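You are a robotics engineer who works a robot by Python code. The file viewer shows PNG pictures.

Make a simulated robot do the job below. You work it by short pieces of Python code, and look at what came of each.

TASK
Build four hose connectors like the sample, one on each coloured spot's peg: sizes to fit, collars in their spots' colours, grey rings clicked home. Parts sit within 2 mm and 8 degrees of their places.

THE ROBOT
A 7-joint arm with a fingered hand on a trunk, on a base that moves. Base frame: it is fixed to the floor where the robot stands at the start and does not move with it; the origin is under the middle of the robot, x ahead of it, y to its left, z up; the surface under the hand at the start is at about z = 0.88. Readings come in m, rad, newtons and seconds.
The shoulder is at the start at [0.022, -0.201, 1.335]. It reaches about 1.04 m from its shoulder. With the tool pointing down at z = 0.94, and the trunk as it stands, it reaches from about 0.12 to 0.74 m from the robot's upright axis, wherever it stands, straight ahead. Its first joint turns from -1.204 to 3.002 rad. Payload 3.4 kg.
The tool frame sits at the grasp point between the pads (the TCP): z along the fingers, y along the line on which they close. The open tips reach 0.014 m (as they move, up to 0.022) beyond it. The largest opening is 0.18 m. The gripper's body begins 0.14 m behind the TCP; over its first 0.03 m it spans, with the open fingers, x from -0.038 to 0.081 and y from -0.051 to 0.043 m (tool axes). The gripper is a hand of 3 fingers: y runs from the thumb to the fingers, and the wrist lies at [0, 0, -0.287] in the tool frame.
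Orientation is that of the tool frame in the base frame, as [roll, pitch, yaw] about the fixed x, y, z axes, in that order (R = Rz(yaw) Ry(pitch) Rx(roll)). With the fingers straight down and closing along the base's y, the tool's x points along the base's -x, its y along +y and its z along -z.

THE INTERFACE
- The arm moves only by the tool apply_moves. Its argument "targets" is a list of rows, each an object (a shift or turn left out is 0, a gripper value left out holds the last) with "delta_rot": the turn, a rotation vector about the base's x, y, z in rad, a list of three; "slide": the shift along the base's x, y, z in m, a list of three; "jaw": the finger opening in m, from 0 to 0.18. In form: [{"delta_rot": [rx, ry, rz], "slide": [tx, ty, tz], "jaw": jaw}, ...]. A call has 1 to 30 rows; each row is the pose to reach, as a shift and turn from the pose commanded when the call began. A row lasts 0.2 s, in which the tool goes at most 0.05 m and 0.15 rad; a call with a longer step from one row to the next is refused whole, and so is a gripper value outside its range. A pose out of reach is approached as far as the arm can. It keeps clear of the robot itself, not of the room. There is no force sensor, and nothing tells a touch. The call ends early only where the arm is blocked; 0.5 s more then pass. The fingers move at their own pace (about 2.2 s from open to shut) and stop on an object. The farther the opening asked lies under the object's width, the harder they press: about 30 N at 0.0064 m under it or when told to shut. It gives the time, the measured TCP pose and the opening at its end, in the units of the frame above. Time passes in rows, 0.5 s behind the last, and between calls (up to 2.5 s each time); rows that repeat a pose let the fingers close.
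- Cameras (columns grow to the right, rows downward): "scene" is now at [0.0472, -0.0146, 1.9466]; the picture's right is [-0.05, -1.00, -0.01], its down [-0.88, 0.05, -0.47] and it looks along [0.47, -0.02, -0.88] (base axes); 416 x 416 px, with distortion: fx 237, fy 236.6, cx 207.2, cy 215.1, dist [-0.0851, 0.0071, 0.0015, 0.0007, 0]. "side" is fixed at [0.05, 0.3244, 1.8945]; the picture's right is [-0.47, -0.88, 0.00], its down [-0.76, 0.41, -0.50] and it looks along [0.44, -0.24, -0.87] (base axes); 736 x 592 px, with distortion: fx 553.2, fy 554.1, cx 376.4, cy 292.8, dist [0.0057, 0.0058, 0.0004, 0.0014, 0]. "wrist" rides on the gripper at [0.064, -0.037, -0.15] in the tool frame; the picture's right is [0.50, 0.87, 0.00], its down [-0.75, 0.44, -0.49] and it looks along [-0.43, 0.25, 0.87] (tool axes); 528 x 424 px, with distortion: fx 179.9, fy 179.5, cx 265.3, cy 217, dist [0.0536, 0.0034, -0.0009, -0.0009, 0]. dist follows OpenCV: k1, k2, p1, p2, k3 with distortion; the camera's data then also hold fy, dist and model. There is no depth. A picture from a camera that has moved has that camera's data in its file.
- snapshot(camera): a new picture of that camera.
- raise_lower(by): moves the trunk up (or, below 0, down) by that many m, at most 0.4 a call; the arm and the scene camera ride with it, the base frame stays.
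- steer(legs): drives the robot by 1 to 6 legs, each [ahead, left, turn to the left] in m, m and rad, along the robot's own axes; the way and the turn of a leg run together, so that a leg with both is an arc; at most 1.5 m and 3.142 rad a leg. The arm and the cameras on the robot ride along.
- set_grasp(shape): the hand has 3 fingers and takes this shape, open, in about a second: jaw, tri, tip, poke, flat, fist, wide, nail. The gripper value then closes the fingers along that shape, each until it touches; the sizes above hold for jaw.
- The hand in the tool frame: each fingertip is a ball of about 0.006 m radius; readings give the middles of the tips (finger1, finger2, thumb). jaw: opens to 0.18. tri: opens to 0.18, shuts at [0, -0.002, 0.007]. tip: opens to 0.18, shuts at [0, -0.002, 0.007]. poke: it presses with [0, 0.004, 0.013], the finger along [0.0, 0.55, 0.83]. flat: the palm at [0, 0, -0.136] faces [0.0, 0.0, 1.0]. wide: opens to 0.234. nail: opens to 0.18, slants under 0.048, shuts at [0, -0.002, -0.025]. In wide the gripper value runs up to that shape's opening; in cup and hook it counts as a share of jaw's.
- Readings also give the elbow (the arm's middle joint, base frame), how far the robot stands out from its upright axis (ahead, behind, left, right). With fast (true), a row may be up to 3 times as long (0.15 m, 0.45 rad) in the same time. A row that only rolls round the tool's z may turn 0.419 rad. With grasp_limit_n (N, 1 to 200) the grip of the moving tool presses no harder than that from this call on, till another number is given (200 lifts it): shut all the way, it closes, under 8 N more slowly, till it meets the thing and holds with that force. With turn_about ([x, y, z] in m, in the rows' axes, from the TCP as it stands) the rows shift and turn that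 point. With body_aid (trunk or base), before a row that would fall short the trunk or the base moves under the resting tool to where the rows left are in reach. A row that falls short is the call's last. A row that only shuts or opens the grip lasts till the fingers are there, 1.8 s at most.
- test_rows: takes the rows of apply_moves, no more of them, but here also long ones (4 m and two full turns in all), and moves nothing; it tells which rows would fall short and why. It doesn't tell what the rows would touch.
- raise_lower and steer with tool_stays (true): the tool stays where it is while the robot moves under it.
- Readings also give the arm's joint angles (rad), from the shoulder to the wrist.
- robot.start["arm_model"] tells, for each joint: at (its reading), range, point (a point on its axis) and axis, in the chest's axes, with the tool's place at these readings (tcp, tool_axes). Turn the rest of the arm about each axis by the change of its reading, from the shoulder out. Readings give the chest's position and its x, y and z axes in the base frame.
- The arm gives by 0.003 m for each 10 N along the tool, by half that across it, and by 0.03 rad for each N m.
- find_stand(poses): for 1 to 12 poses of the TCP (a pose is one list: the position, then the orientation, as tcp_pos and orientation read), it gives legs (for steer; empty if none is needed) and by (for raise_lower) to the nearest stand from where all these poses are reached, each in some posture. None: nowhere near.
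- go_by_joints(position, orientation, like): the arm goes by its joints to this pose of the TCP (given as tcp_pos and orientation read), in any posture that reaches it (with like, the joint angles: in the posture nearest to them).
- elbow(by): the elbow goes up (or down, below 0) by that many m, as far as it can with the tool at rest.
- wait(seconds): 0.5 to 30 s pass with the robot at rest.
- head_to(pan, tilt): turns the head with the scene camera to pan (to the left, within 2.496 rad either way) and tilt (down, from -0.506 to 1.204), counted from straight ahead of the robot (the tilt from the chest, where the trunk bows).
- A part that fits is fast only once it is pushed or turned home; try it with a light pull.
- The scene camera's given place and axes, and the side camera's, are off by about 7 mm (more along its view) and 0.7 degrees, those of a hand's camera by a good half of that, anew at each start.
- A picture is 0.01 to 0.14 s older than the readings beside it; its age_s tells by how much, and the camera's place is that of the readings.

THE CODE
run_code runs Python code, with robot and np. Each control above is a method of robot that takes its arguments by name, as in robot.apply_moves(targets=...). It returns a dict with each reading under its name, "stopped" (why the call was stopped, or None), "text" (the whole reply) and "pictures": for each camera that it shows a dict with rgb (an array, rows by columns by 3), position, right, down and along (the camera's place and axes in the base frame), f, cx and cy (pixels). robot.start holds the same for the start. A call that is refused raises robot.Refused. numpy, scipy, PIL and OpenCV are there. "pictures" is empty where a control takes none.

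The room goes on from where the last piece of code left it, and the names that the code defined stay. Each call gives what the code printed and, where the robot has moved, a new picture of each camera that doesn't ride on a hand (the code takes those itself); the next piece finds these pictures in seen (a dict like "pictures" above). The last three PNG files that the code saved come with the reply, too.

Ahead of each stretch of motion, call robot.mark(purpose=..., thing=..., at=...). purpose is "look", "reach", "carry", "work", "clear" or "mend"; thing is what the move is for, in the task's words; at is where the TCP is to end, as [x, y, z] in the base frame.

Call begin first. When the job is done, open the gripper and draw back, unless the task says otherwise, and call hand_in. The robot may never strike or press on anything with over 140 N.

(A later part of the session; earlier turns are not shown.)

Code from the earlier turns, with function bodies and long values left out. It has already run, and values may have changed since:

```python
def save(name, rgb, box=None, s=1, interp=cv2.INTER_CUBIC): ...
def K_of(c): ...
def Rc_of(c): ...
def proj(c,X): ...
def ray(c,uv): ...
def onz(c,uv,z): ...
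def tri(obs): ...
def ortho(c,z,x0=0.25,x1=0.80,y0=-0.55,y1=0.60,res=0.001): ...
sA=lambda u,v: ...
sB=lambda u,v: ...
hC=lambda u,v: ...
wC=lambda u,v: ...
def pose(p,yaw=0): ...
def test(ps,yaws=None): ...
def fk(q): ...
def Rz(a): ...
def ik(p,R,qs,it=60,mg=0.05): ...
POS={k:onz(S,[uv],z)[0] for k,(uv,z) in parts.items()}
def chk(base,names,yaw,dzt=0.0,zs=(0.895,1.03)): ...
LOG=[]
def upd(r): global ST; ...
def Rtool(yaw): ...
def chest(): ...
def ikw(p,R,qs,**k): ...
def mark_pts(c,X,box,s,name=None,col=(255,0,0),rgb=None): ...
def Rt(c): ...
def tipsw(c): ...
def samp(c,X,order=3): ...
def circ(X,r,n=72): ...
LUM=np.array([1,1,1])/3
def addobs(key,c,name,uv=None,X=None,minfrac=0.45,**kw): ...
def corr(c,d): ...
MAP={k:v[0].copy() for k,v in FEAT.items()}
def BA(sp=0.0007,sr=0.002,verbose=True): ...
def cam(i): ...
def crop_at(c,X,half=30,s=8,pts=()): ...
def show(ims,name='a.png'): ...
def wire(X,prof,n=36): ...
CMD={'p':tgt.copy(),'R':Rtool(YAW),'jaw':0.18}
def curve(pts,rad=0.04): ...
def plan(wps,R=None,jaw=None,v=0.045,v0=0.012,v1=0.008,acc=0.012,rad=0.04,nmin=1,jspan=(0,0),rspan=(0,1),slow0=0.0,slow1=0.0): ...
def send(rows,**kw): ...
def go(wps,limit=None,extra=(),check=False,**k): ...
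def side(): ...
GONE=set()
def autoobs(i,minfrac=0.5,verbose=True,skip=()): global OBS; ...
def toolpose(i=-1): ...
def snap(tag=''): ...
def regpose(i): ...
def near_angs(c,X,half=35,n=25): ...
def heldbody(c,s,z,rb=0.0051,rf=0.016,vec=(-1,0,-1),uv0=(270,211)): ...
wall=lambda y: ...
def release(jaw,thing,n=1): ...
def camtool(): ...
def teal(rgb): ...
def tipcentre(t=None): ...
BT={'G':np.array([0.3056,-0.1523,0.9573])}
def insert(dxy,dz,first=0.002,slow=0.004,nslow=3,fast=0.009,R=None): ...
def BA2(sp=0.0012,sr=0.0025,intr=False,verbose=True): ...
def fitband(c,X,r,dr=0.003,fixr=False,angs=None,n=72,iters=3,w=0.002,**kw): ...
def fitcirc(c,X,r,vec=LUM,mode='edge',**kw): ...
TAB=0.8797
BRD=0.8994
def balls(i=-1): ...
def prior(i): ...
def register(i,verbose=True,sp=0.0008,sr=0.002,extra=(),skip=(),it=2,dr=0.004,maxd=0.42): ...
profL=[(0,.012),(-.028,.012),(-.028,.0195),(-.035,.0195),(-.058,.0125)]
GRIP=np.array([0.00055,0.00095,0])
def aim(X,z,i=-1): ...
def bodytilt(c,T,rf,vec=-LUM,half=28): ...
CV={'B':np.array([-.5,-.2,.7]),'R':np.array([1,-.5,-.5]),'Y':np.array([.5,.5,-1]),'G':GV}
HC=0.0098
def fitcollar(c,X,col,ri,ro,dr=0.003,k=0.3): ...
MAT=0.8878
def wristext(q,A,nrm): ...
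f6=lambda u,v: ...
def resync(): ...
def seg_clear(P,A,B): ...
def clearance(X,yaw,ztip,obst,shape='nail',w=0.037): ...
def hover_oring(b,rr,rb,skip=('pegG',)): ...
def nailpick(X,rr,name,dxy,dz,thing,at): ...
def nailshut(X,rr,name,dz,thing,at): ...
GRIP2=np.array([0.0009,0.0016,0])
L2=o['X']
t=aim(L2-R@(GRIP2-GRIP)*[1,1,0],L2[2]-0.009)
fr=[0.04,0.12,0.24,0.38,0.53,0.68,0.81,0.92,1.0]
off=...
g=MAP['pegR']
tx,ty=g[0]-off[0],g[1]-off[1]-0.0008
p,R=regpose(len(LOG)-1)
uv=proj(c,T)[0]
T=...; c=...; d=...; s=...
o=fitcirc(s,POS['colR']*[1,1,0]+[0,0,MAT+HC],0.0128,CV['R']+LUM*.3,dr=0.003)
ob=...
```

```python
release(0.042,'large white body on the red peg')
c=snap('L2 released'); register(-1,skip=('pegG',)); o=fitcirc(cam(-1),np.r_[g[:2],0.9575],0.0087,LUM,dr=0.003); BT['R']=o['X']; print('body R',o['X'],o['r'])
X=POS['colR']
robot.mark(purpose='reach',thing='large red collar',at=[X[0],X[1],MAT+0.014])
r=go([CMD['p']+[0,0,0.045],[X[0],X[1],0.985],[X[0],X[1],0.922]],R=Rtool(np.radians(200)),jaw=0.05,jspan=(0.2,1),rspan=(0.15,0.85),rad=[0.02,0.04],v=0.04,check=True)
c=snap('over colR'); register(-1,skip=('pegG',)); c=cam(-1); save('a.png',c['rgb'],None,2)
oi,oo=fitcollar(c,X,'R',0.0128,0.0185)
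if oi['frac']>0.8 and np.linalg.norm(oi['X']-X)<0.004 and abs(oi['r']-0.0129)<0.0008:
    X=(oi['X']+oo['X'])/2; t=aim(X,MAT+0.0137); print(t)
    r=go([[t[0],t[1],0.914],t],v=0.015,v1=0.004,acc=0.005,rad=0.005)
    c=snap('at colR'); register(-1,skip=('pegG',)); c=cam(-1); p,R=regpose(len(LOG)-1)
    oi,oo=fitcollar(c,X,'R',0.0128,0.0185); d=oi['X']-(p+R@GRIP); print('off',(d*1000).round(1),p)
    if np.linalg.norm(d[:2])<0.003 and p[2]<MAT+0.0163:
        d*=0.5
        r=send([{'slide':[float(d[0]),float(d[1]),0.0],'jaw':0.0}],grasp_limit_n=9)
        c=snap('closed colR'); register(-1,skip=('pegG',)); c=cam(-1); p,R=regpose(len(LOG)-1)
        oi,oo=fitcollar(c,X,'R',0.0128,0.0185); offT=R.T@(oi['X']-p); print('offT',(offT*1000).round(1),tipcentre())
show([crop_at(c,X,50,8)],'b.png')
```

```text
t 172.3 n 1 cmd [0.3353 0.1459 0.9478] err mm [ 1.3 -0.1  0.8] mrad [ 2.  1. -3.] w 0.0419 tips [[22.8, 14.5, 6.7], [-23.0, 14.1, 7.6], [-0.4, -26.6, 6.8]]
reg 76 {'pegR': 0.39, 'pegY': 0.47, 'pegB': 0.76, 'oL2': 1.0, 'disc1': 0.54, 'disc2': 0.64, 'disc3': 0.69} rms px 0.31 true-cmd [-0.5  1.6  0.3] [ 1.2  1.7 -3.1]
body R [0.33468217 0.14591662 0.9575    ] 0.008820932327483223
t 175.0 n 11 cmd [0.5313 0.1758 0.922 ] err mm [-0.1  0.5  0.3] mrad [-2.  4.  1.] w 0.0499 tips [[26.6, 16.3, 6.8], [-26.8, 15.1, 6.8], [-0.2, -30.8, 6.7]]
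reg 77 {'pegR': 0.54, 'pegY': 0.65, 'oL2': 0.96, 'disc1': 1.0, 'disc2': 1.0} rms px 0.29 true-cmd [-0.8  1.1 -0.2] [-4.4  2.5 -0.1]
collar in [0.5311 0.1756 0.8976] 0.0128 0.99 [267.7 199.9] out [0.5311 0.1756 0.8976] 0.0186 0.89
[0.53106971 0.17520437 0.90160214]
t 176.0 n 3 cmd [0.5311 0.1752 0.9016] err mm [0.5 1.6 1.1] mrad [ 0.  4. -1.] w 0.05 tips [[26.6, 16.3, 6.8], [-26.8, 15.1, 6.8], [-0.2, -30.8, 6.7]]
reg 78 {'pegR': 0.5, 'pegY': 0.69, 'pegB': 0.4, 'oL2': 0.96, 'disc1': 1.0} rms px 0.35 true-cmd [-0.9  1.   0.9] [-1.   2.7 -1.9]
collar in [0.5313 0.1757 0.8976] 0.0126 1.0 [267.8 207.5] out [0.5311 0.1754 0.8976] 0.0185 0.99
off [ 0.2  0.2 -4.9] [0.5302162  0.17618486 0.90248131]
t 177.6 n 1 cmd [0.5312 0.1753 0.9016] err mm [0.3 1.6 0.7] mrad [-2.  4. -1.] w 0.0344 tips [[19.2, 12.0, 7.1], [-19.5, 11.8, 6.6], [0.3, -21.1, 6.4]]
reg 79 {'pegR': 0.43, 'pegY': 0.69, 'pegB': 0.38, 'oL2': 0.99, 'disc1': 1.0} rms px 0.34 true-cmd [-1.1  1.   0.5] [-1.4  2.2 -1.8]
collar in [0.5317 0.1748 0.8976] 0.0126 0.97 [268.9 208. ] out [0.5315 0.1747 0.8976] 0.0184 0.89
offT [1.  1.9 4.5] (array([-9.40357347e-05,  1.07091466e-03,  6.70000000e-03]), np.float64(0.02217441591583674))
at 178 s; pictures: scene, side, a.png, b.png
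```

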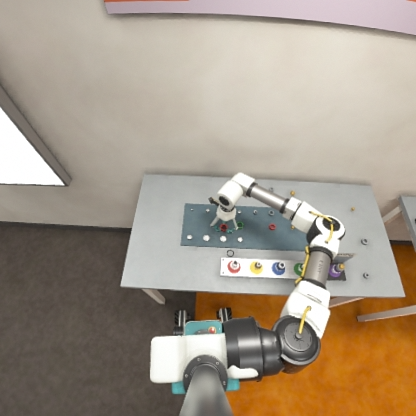

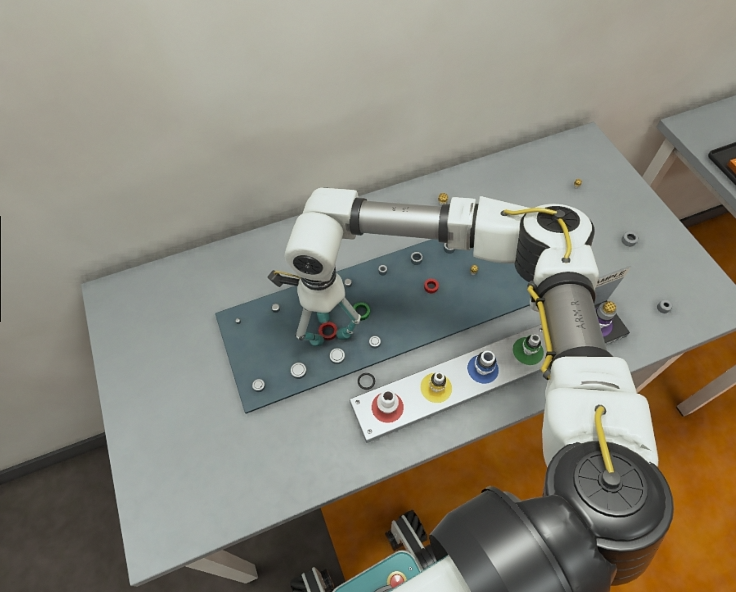

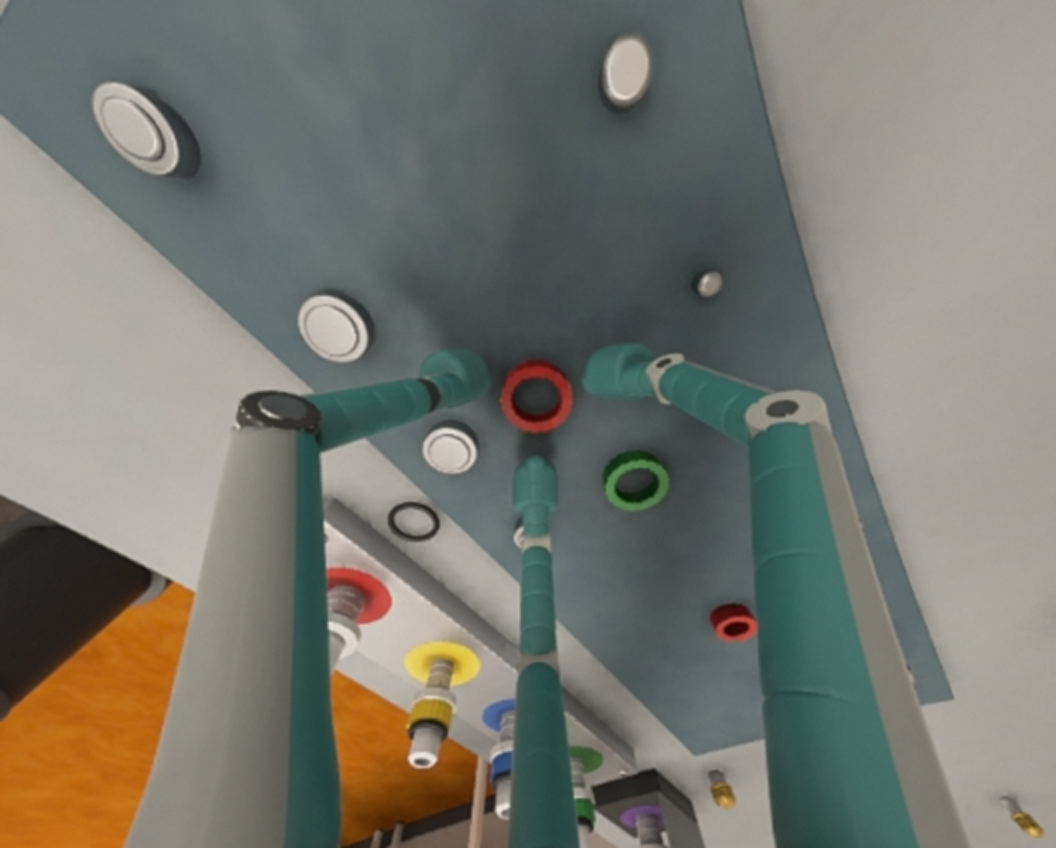

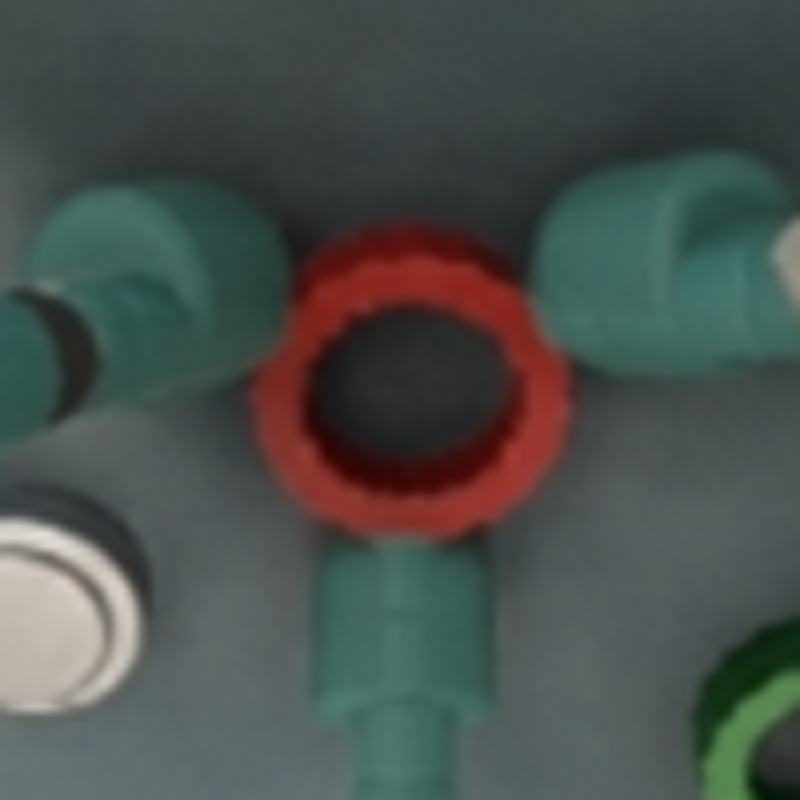

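```python
b=np.r_[BT['R'][:2],0.9575]; Rp=Rtool(np.radians(205)); off=Rp@offT
robot.mark(purpose='carry',thing='red collar onto the red spot\'s body',at=[b[0],b[1],0.945])
tx,ty=b[0]-off[0]+0.0005,b[1]-off[1]-0.001
r=go([CMD['p']+[0,0,0.095],[tx,ty,0.998],[tx,ty,0.9765]],R=Rp,rspan=(0.3,0.85),rad=[0.05,0.018],v0=0.005,v1=0.005,acc=0.009,check=True)
c=snap('colR over R'); register(-1,skip=('pegG',)); c=cam(-1); p,R=regpose(len(LOG)-1); s=side()
oi,oo=fitcollar(c,p+R@offT,'R',0.0128,0.0186,k=0.1)
o2=fitcirc(s,oi['X'],0.0186,-(CV['R']+LUM*.1),dr=0.002,fixr=True); print('side',o2['X'].round(4),o2['frac'],tri([(c,oi['uv']),(s,o2['uv'])]), 'body',b)
ww=wire(b,[(0,.0113),(0,.0087)])+[circ(oi['X'],.0128,36)]
show([crop_at(c,p-[0,0,.01],35,12,ww),crop_at(s,p-[0,0,.015],20,21,ww)],'b.png')
```

```text
t 180.3 n 11 cmd [0.3334 0.1462 0.9765] err mm [-0.6 -0.1 -0.1] mrad [ 0.  3. -7.] w 0.0343 tips [[19.2, 12.0, 7.1], [-19.0, 10.9, 7.4], [0.3, -21.1, 6.4]]
reg 80 {'pegR': 0.47, 'pegY': 0.74, 'pegB': 0.76, 'oL2': 1.0, 'disc2': 1.0, 'disc3': 1.0} rms px 0.18 true-cmd [-1.7  0.4 -0.1] [-0.1  4.5 -8.9]
collar in [0.3337 0.1457 0.9719] 0.0128 0.85 [269.  207.6] out [0.3331 0.1451 0.9719] 0.0176 0.6
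side [0.3329 0.1463 0.9719] 0.8055555555555556 (array([0.33337946, 0.14574825, 0.97108376]), [array([-0.4, -0.3]), array([ 0.2, -0.2])]) body [0.33468217 0.14591662 0.9575    ]
at 180 s; pictures: scene, side, b.png
```

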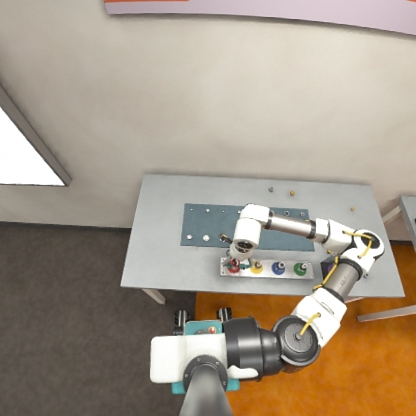

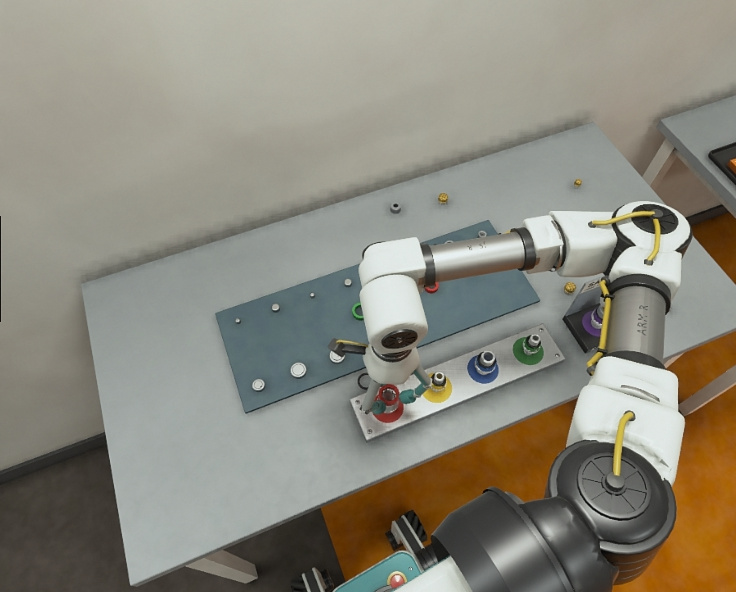

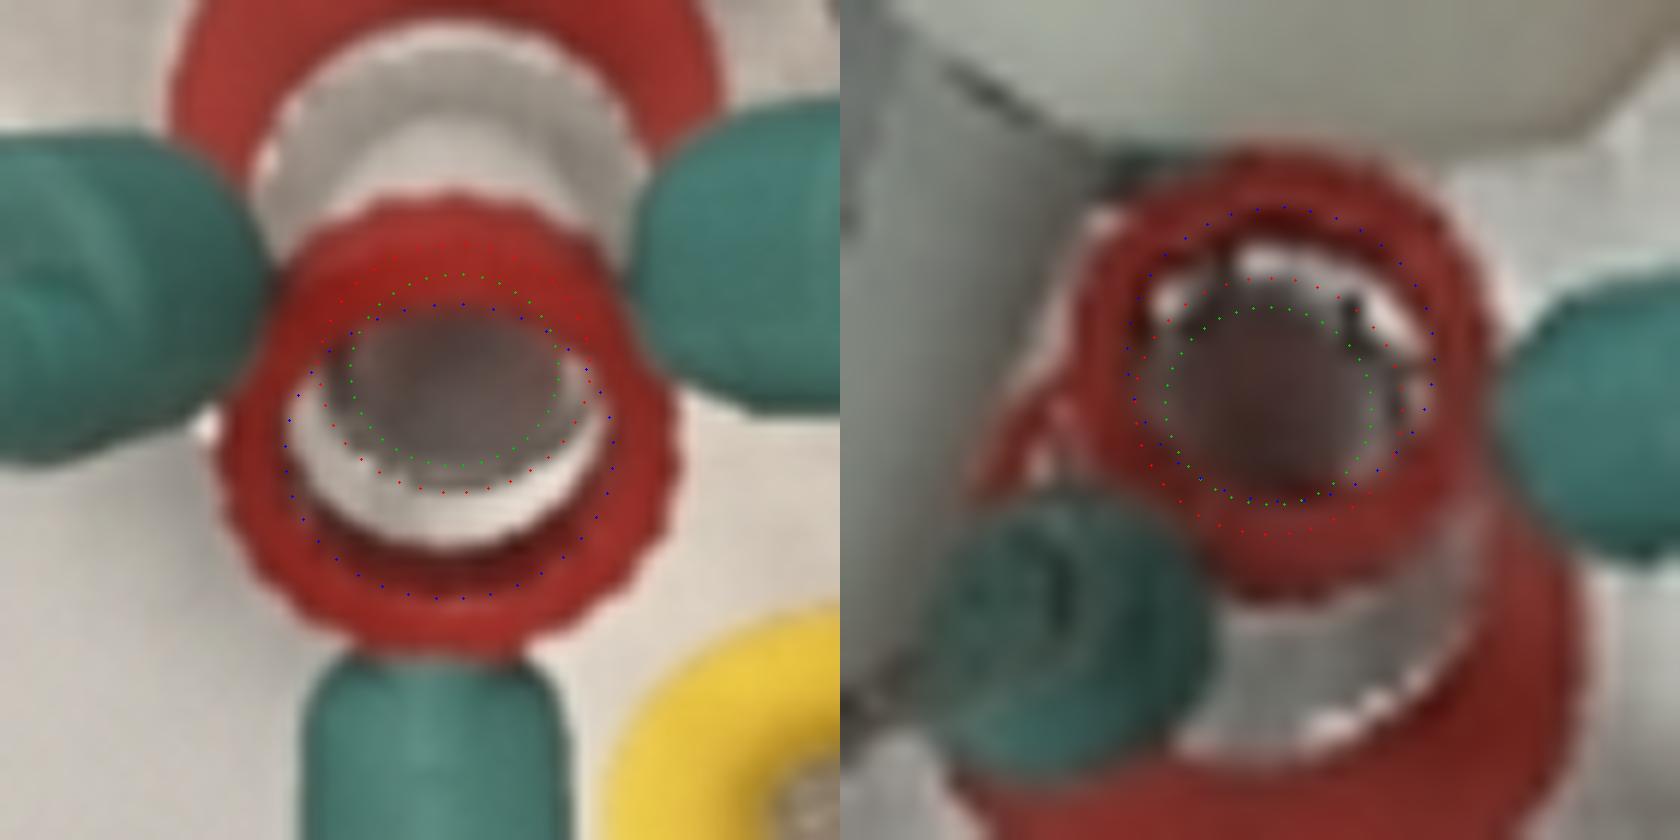

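```python
r=insert((0.0010,-0.0001),0.0317,first=0.001,slow=0.0035)
c=snap('colR down'); register(-1,skip=('pegG',)); c=cam(-1); p,R=regpose(len(LOG)-1); s=side()
o=fitcirc(c,b,0.0087,LUM,dr=0.002); print('body',o['X'].round(4),p)
ww=wire(b,[(0,.0087),(-0.0177,.0186),(-0.0275,.0186)])
show([crop_at(c,p-[0,0,.0],35,12,ww),crop_at(s,p-[0,0,.005],20,21,ww)],'b.png')
# gap between board and mat
u_=(MAP['pegR']-MAP['pegG'])*[1,1,0]; u_/=np.linalg.norm(u_); n_=np.array([u_[1],-u_[0],0])
def edge_along(c,P0,z,lo,hi,sign):
    ts=np.linspace(lo,hi,200); out=[]
    for k in np.linspace(-0.015,0.015,7):
        v,ok=samp(c,(np.r_[P0[:2],z]+k*u_)[None]+ts[:,None]*n_); out.append(ts[np.argmax(sign*np.gradient(v@LUM))])
    return np.round(np.median(out),4)
for i in (19,20,56,42):
    print(i,'board edge',edge_along(cam(i),MAP['oL2'],BRD,-0.034,-0.019,-1),'mat edge',edge_along(cam(i),MAP['oL2']-0.04*u_,MAT,0.019,0.034,-1))
print('board corner',onz(cam(19),[wC(211,202)],BRD),onz(cam(56),[wC(408,136)],BRD))
```

```text
t 182.0 n 7 cmd [0.3344 0.1461 0.9448] err mm [1.3 1.4 0.3] mrad [ 0.  3. -7.] w 0.0343 tips [[19.2, 12.0, 7.1], [-19.0, 10.9, 7.4], [0.3, -21.1, 6.4]]
reg 81 {'pegR': 0.36, 'pegY': 0.62, 'pegB': 0.68, 'oL2': 1.0, 'disc2': 1.0, 'disc3': 1.0} rms px 0.18 true-cmd [-0.7  0.8  0.8] [-1.3  4.8 -8.8]
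body [0.3349 0.1456 0.9575] [0.33374882 0.14690518 0.94557304]
19 board edge -0.0278 mat edge 0.0244
20 board edge -0.0277 mat edge 0.0238
56 board edge -0.0278 mat edge 0.0234
42 board edge -0.0269 mat edge 0.0257
board corner [[0.38175062 0.19897303 0.8994    ]] [[0.3820252  0.19989029 0.8994    ]]
at 182 s; pictures: scene, side, b.png
```

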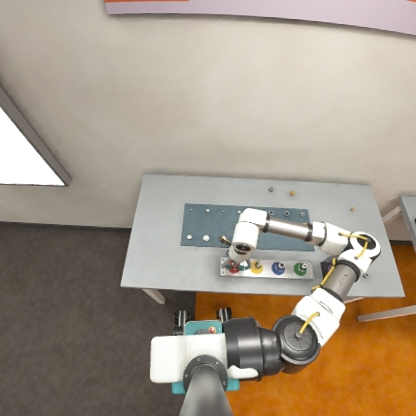

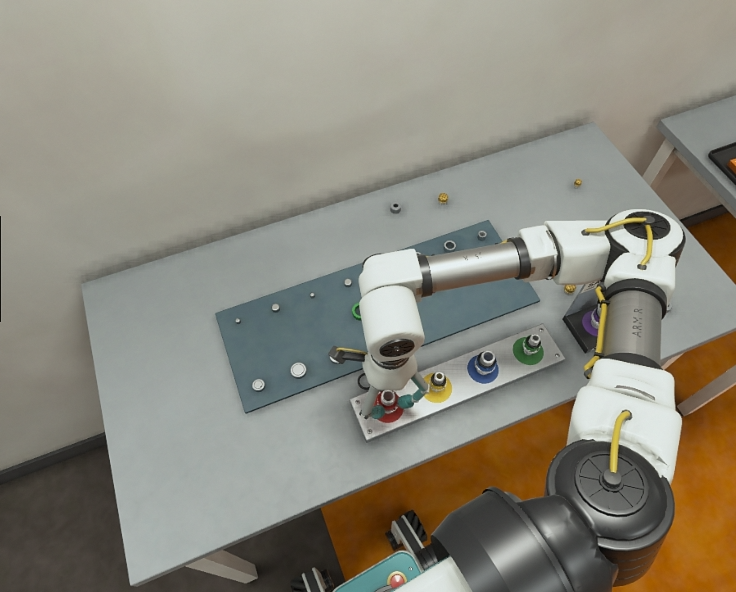

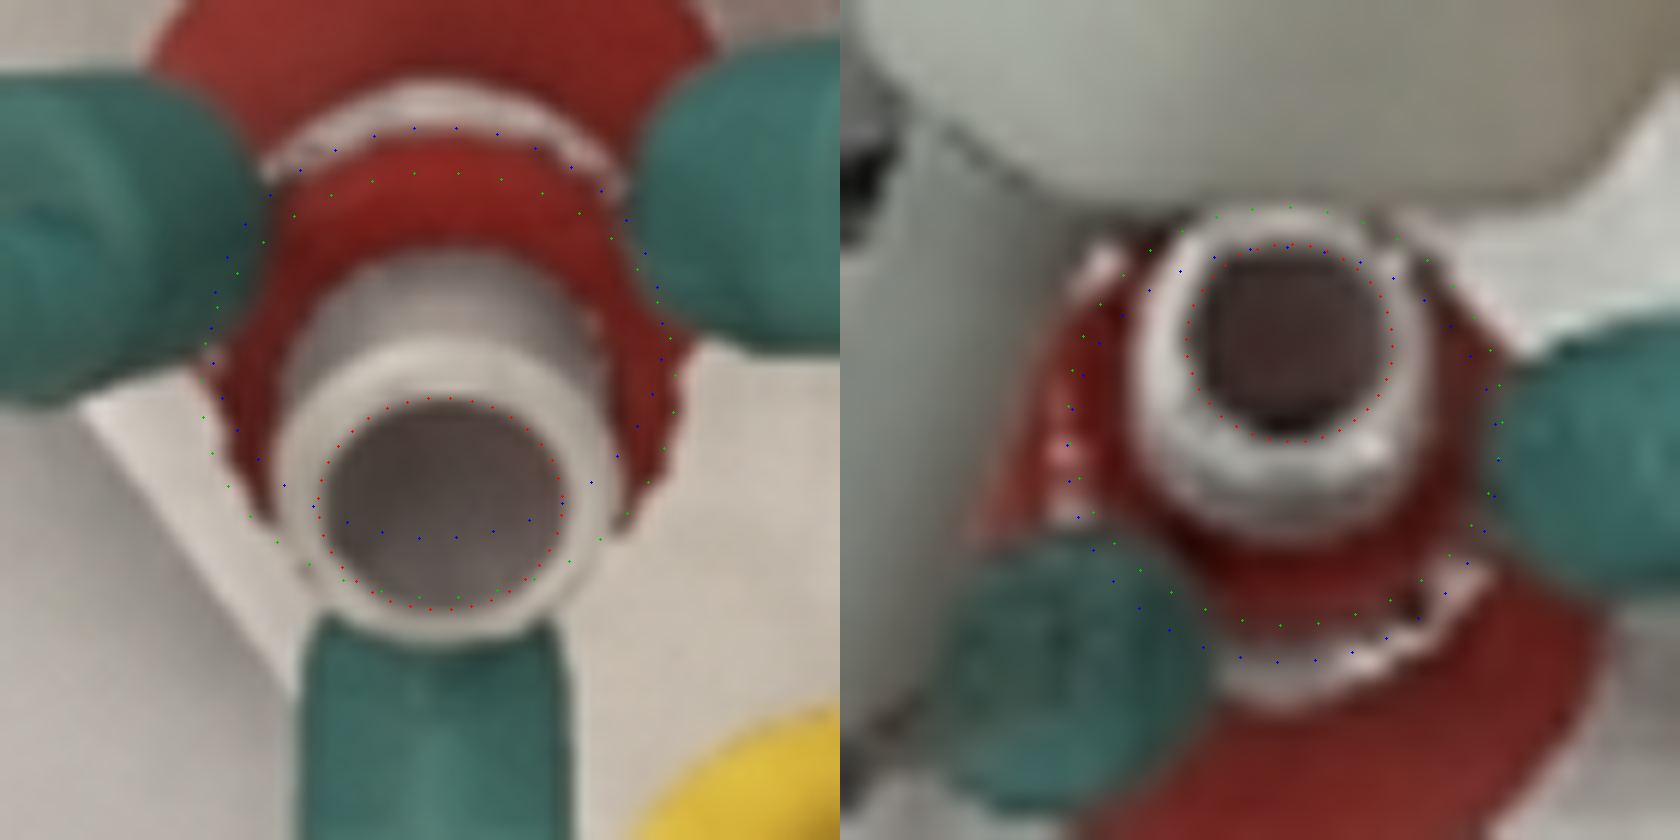

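```python
release(0.05,'red collar on its body')
c=snap('colR released'); register(-1,skip=('pegG',)); o=fitcirc(cam(-1),b,0.0087,LUM,dr=0.002); print('body R',o['X'].round(4)); BT['R']=o['X']
o=fitcirc(cam(-1),MAP['oL2'],0.0152,LUM,'dark'); X=o['X']; print('oL2',X,o['frac'])
ob={'R':(MAP['pegR'],0.0195,0.9,0.9575),'Y':(MAP['pegY'],0.016,0.9,0.9575)}
print([(yaw,clearance(X,yaw,TAB+0.006,ob,'jaw',0.002)) for yaw in (205,215,225,235)])
Rp=Rtool(np.radians(220)); t=X-Rp@GRIP+[0.0006,-0.0008,0]
robot.mark(purpose='reach',thing='large black O-ring in the gap between board and mat',at=[t[0],t[1],0.8935])
r=go([CMD['p']+[0,0,0.045],[t[0],t[1],0.988],[t[0],t[1],0.903]],R=Rp,rspan=(0.15,0.55),jaw=0.002,jspan=(0.25,1),rad=[0.014,0.03],v=0.025,v1=0.005,acc=0.008,check=True)
c=snap('over oL2'); register(-1,skip=('pegG','oL2')); c=cam(-1); p,R=regpose(len(LOG)-1)
print(tipcentre(),'tips at',(p+R@(tipcentre()[0]+GRIP)).round(4))
o=fitcirc(c,X,0.0152,LUM,'dark',fixr=True); print(o['X'],o['frac'],o['uv'])
save('a.png',c['rgb'],None,2); show([crop_at(c,X,50,8,[circ(X,0.0152,36)]+balls())],'b.png')
```

```text
t 183.3 n 1 cmd [0.3344 0.1461 0.9448] err mm [1.1 1.3 0.2] mrad [ 0.  3. -7.] w 0.0513 tips [[26.9, 16.6, 6.7], [-26.1, 16.3, 7.2], [0.1, -30.7, 6.3]]
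reg 82 {'pegR': 0.4, 'pegY': 0.58, 'pegB': 0.68, 'oL2': 1.0, 'disc2': 1.0, 'disc3': 1.0} rms px 0.18 true-cmd [-0.8  0.6  0.6] [-1.1  4.7 -8.7]
body R [0.3348 0.1456 0.9575]
oL2 [0.40510694 0.15428753 0.88169405] 1.0
[(205, {'R': 21, 'Y': 59}), (215, {'R': 29, 'Y': 61}), (225, {'R': 24, 'Y': 64}), (235, {'R': 16, 'Y': 69})]
t 185.7 n 9 cmd [0.4047 0.1539 0.903 ] err mm [ 0.9 -1.4 -0.2] mrad [ 1.  2. -2.] w 0.0 tips [[4.7, 3.3, 8.3], [-6.4, 3.0, 7.1], [-0.3, -8.6, 7.3]]
reg 83 {'pegY': 0.51, 'disc1': 0.44, 'disc2': 1.0} rms px 0.21 true-cmd [-1.2 -0.4  0.9] [ 0.   5.  -2.2]
(array([-0.00072648, -0.00142039,  0.00756667]), np.float64(0.007192267154811787)) tips at [0.403  0.1538 0.8964]
[0.4029427  0.15477938 0.88169405] 0.2222222222222222 [265.65868362 199.31819412]
at 186 s; pictures: scene, side, a.png, b.png
```

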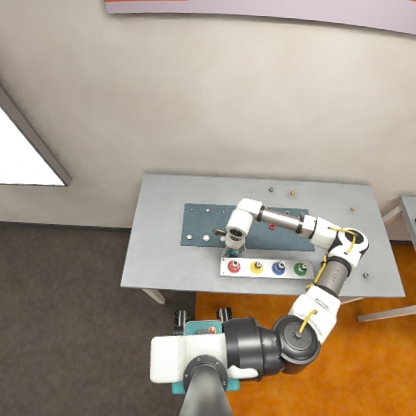

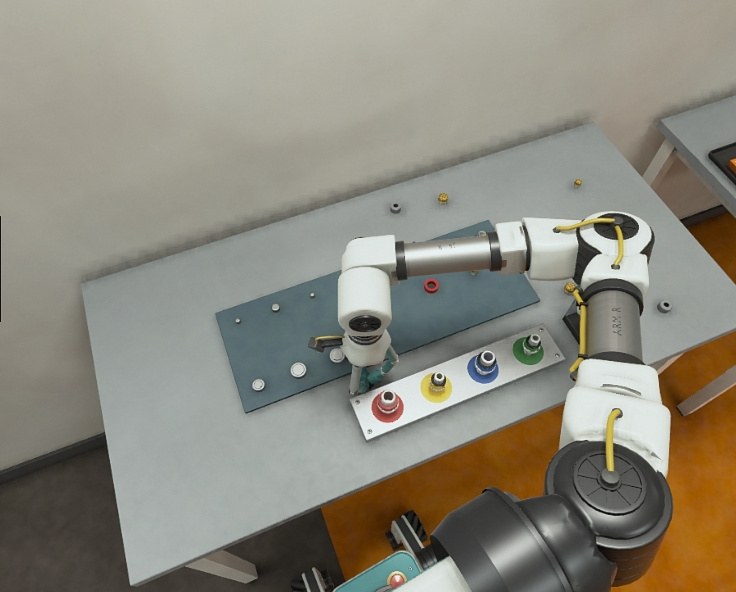

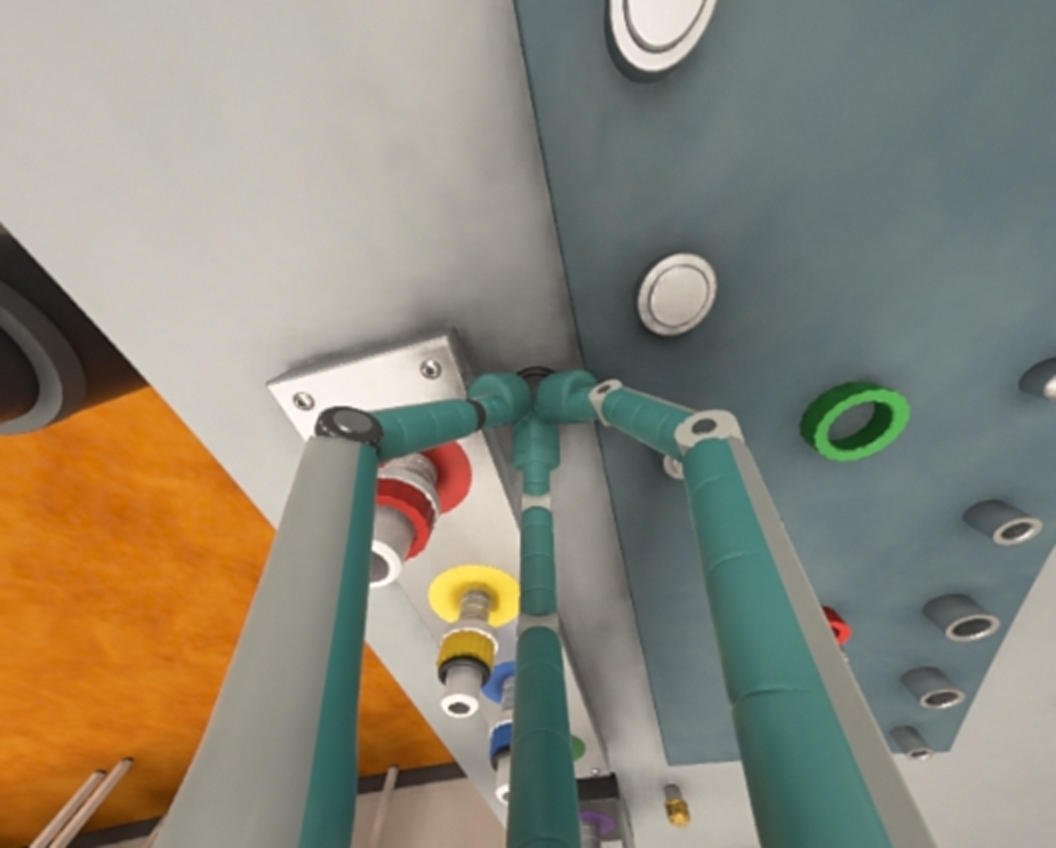

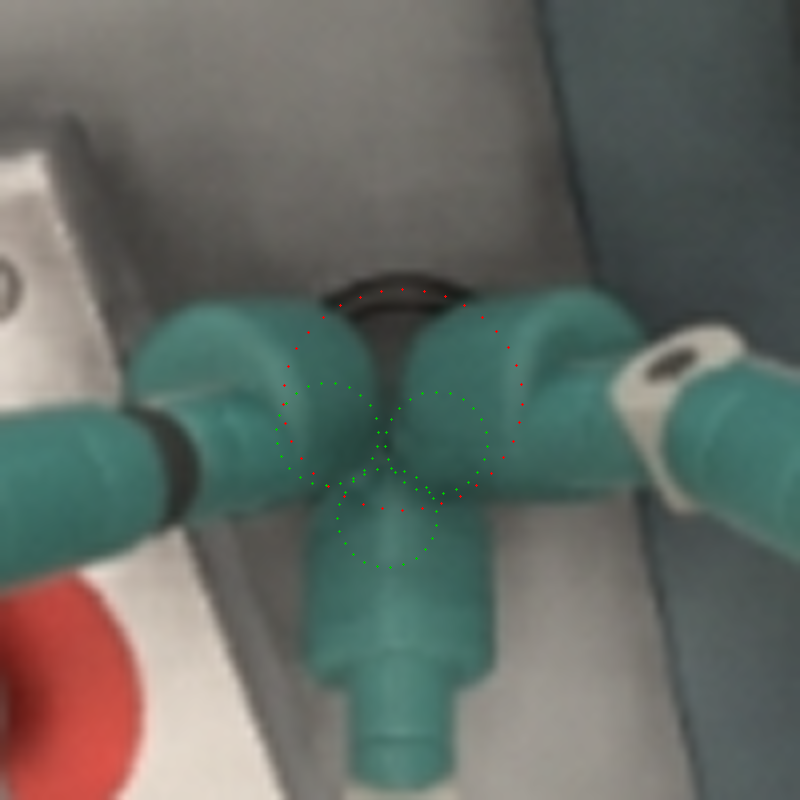

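```python
r=send([{'slide':[0.0016,0.0003,-0.005]},{'slide':[0.0016,0.0003,-0.0098]}])
GONE.add('oL2')
robot.mark(purpose='work',thing='slide the large O-ring out of the gap',at=[0.391,0.275,0.8932])
P=CMD['p'].copy()
r=go([P+0.062*u_-0.001*n_,[0.391,0.275,P[2]]],rad=0.025,v=0.016,v0=0.005,v1=0.005,acc=0.004,check=True)
c=snap('dragged'); register(-1,skip=('pegG',)); c=cam(-1); p,R=regpose(len(LOG)-1); s=side()
X=np.r_[(p+R@GRIP)[:2],TAB+0.002]
save('a.png',c['rgb'],None,2); show([crop_at(c,X,50,8,[circ(X,0.0152,36)]),crop_at(s,X,50,8,[circ(X,0.0152,36)])],'b.png')
```

```text
t 186.5 n 2 cmd [0.4063 0.1542 0.8932] err mm [ 0.9 -0.2  2.9] mrad [ 3.  4. -6.] w 0.0 tips [[4.0, 2.5, 7.6], [-4.0, 1.0, 8.4], [-0.7, -4.5, 6.9]]
t 189.1 n 10 cmd [0.391  0.275  0.8932] err mm [0.5 0.1 3.6] mrad [ 2.  0. -4.] w 0.0 tips [[4.0, 2.5, 7.6], [-4.0, 1.0, 8.4], [-0.7, -4.5, 6.9]]
reg 84 {'pegR': 0.64, 'pegY': 0.38, 'disc0': 1.0, 'disc1': 1.0} rms px 0.22 true-cmd [-1.5  0.2  1.7] [ 1.1  1.7 -5.1]
at 189 s; pictures: scene, side, a.png, b.png
```

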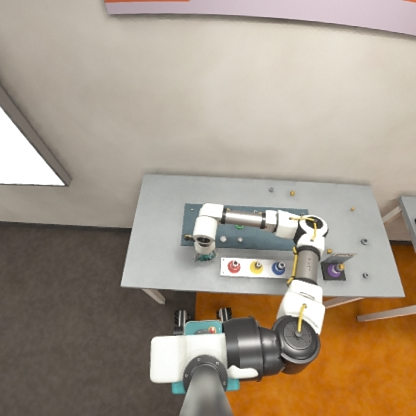

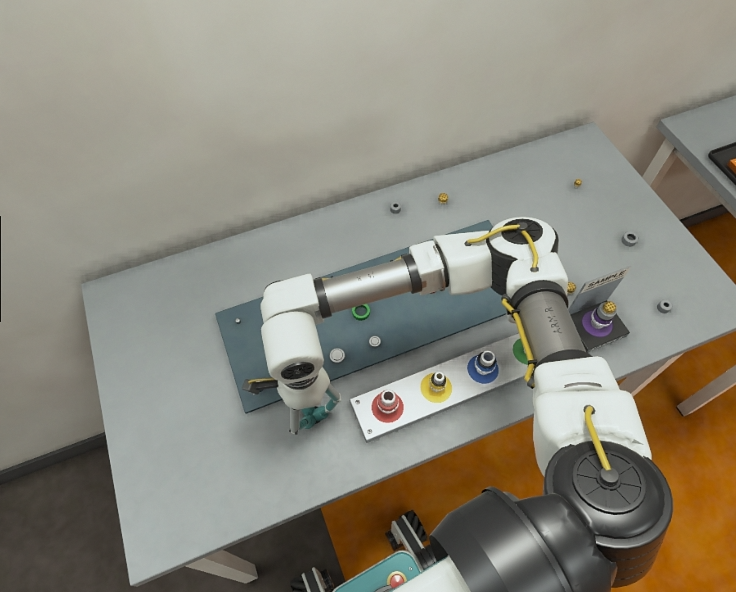

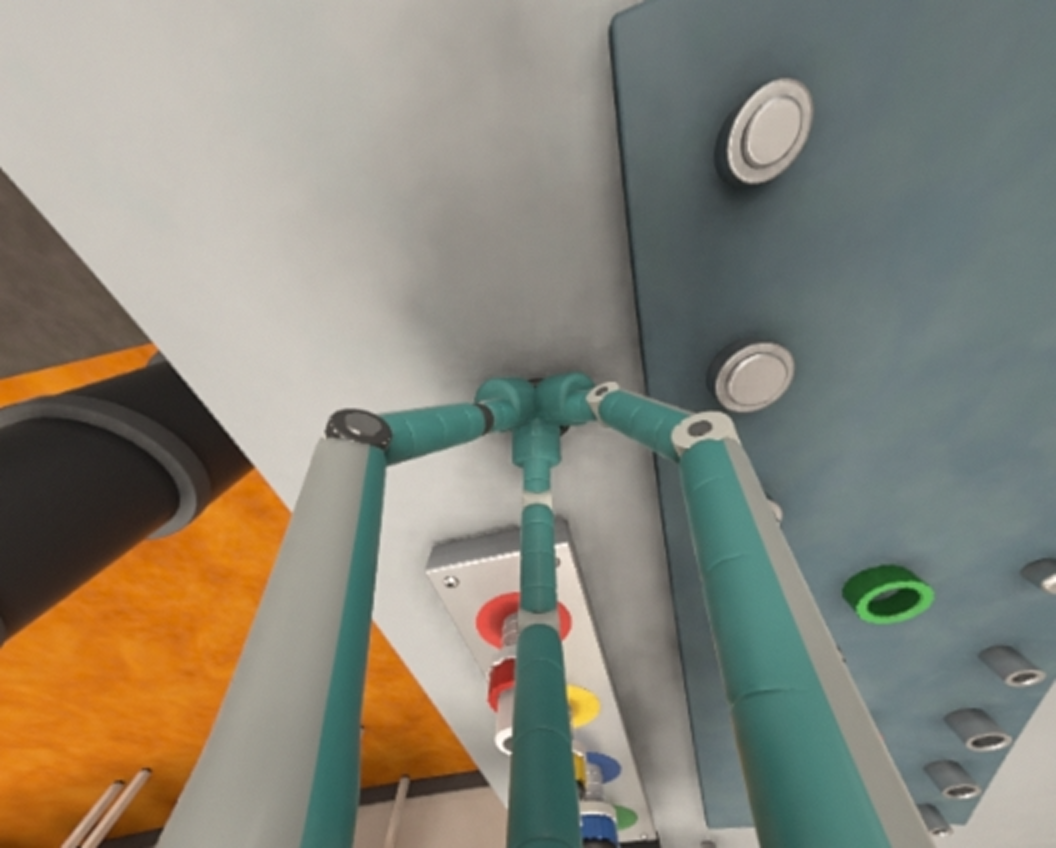

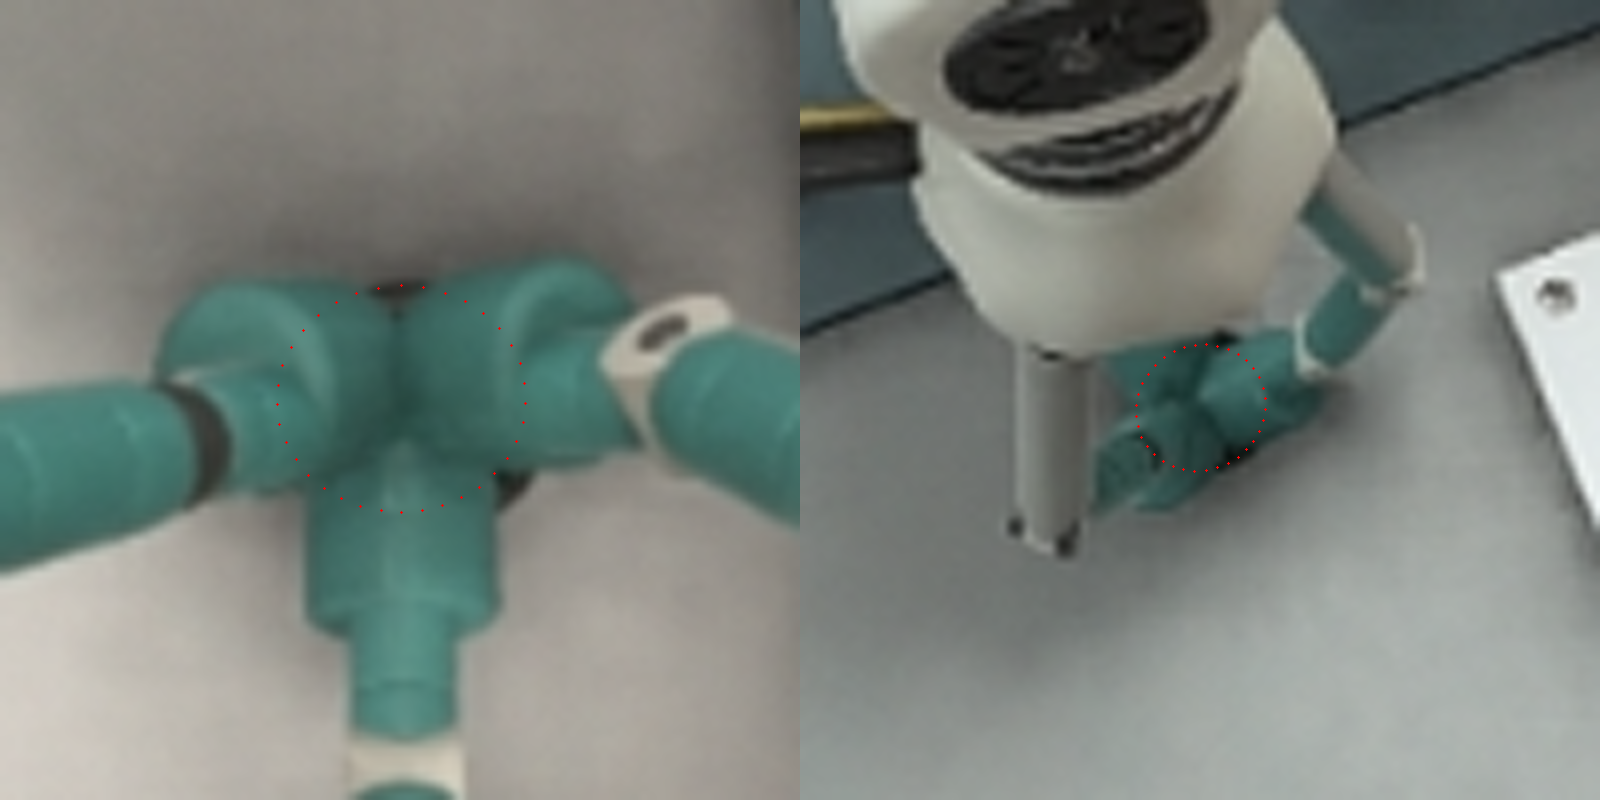

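```python
robot.mark(purpose='reach',thing='large black O-ring, now on the open table',at=[0.391,0.273,0.861])
r=go([CMD['p']+[0,0,0.08]],v=0.03,v0=0.005,acc=0.008,v1=0.012)
c=snap('above oL2'); register(-1,skip=('pegG',)); s=side(); o=fitcirc(s,X+[0.001,-0.002,0],0.0152,LUM,'dark',dr=0.005); print('side',o['X'],o['frac'],o['r'])
ok=o['frac']>0.5 and abs(o['r']-0.0152)<0.001
show([crop_at(cam(-1),X,50,8,[circ(o['X'],0.0152,36)]),crop_at(s,X,50,8,[circ(o['X'],0.0152,36)])],'a.png')
if ok:
    r=upd(robot.set_grasp(shape='nail')); CMD['jaw']=0.18
    c=snap('above oL2 nail'); register(-1,skip=('pegG',)); o=fitcirc(cam(-1),o['X'],0.0152,LUM,'dark'); X=o['X']; print(X,o['r'],o['frac'])
    t=aim(X,TAB-0.0135); d=t-CMD['p']
    fr=[0.03,0.08,0.15,0.24,0.35,0.47,0.60,0.73,0.85,0.94,1.0]
    r=send([{'slide':list(map(float,d*[min(1,3*f_),min(1,3*f_),f_])),'jaw':0.044} for f_ in fr])
    c=snap('near oL2'); register(-1,skip=('pegG',)); c=cam(-1); p,R=regpose(len(LOG)-1)
    o=fitcirc(c,X,0.0152,LUM,'dark'); d=o['X']-(p+R@(GRIP+[0,0,-0.02])); print(o['X'],o['r'],o['frac'],o['uv'],'off',(d*1000).round(1),p)
    save('c.png',c['rgb'],None,2)
```

```text
t 190.6 n 5 cmd [0.391  0.275  0.9732] err mm [-0.1  1.7  2.3] mrad [ 3.  2. -4.] w 0.0 tips [[4.0, 2.5, 7.6], [-4.0, 1.0, 8.4], [-0.7, -4.5, 6.9]]
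reg 85 {'pegR': 0.6, 'disc0': 1.0, 'disc1': 1.0} rms px 0.15 true-cmd [-1.1  0.9  1.5] [ 3.2  2.3 -5.6]
side [0.3907826  0.27288706 0.8817    ] 0.75 0.014963202293920112
reg 86 {'pegR': 0.75, 'pegY': 0.43, 'disc0': 1.0, 'disc1': 1.0} rms px 0.18 true-cmd [-0.8  0.9  1.3] [ 1.9  3.1 -4.9]
[0.39142564 0.27288307 0.8817    ] 0.015121236654804183 1.0
t 194.2 n 11 cmd [0.3912 0.2724 0.8655] err mm [-0.2  0.8  0.6] mrad [ 2.  3. -4.] w 0.0433 tips [[25.4, 14.1, -25.4], [-23.9, 14.0, -24.8], [0.7, -28.1, -24.1]]
reg 87 {'pegR': 0.69, 'pegY': 0.39, 'disc0': 0.88} rms px 0.22 true-cmd [-1.  -0.2  0.3] [-1.   3.1 -6.1]
[0.39165258 0.27300651 0.8817    ] 0.015139419859811194 1.0 [267.98559959 217.39651123] off [ 0.4  1.2 -4.1] [0.39017424 0.27215805 0.865802  ]
at 194 s; pictures: scene, side, a.png, c.png
```

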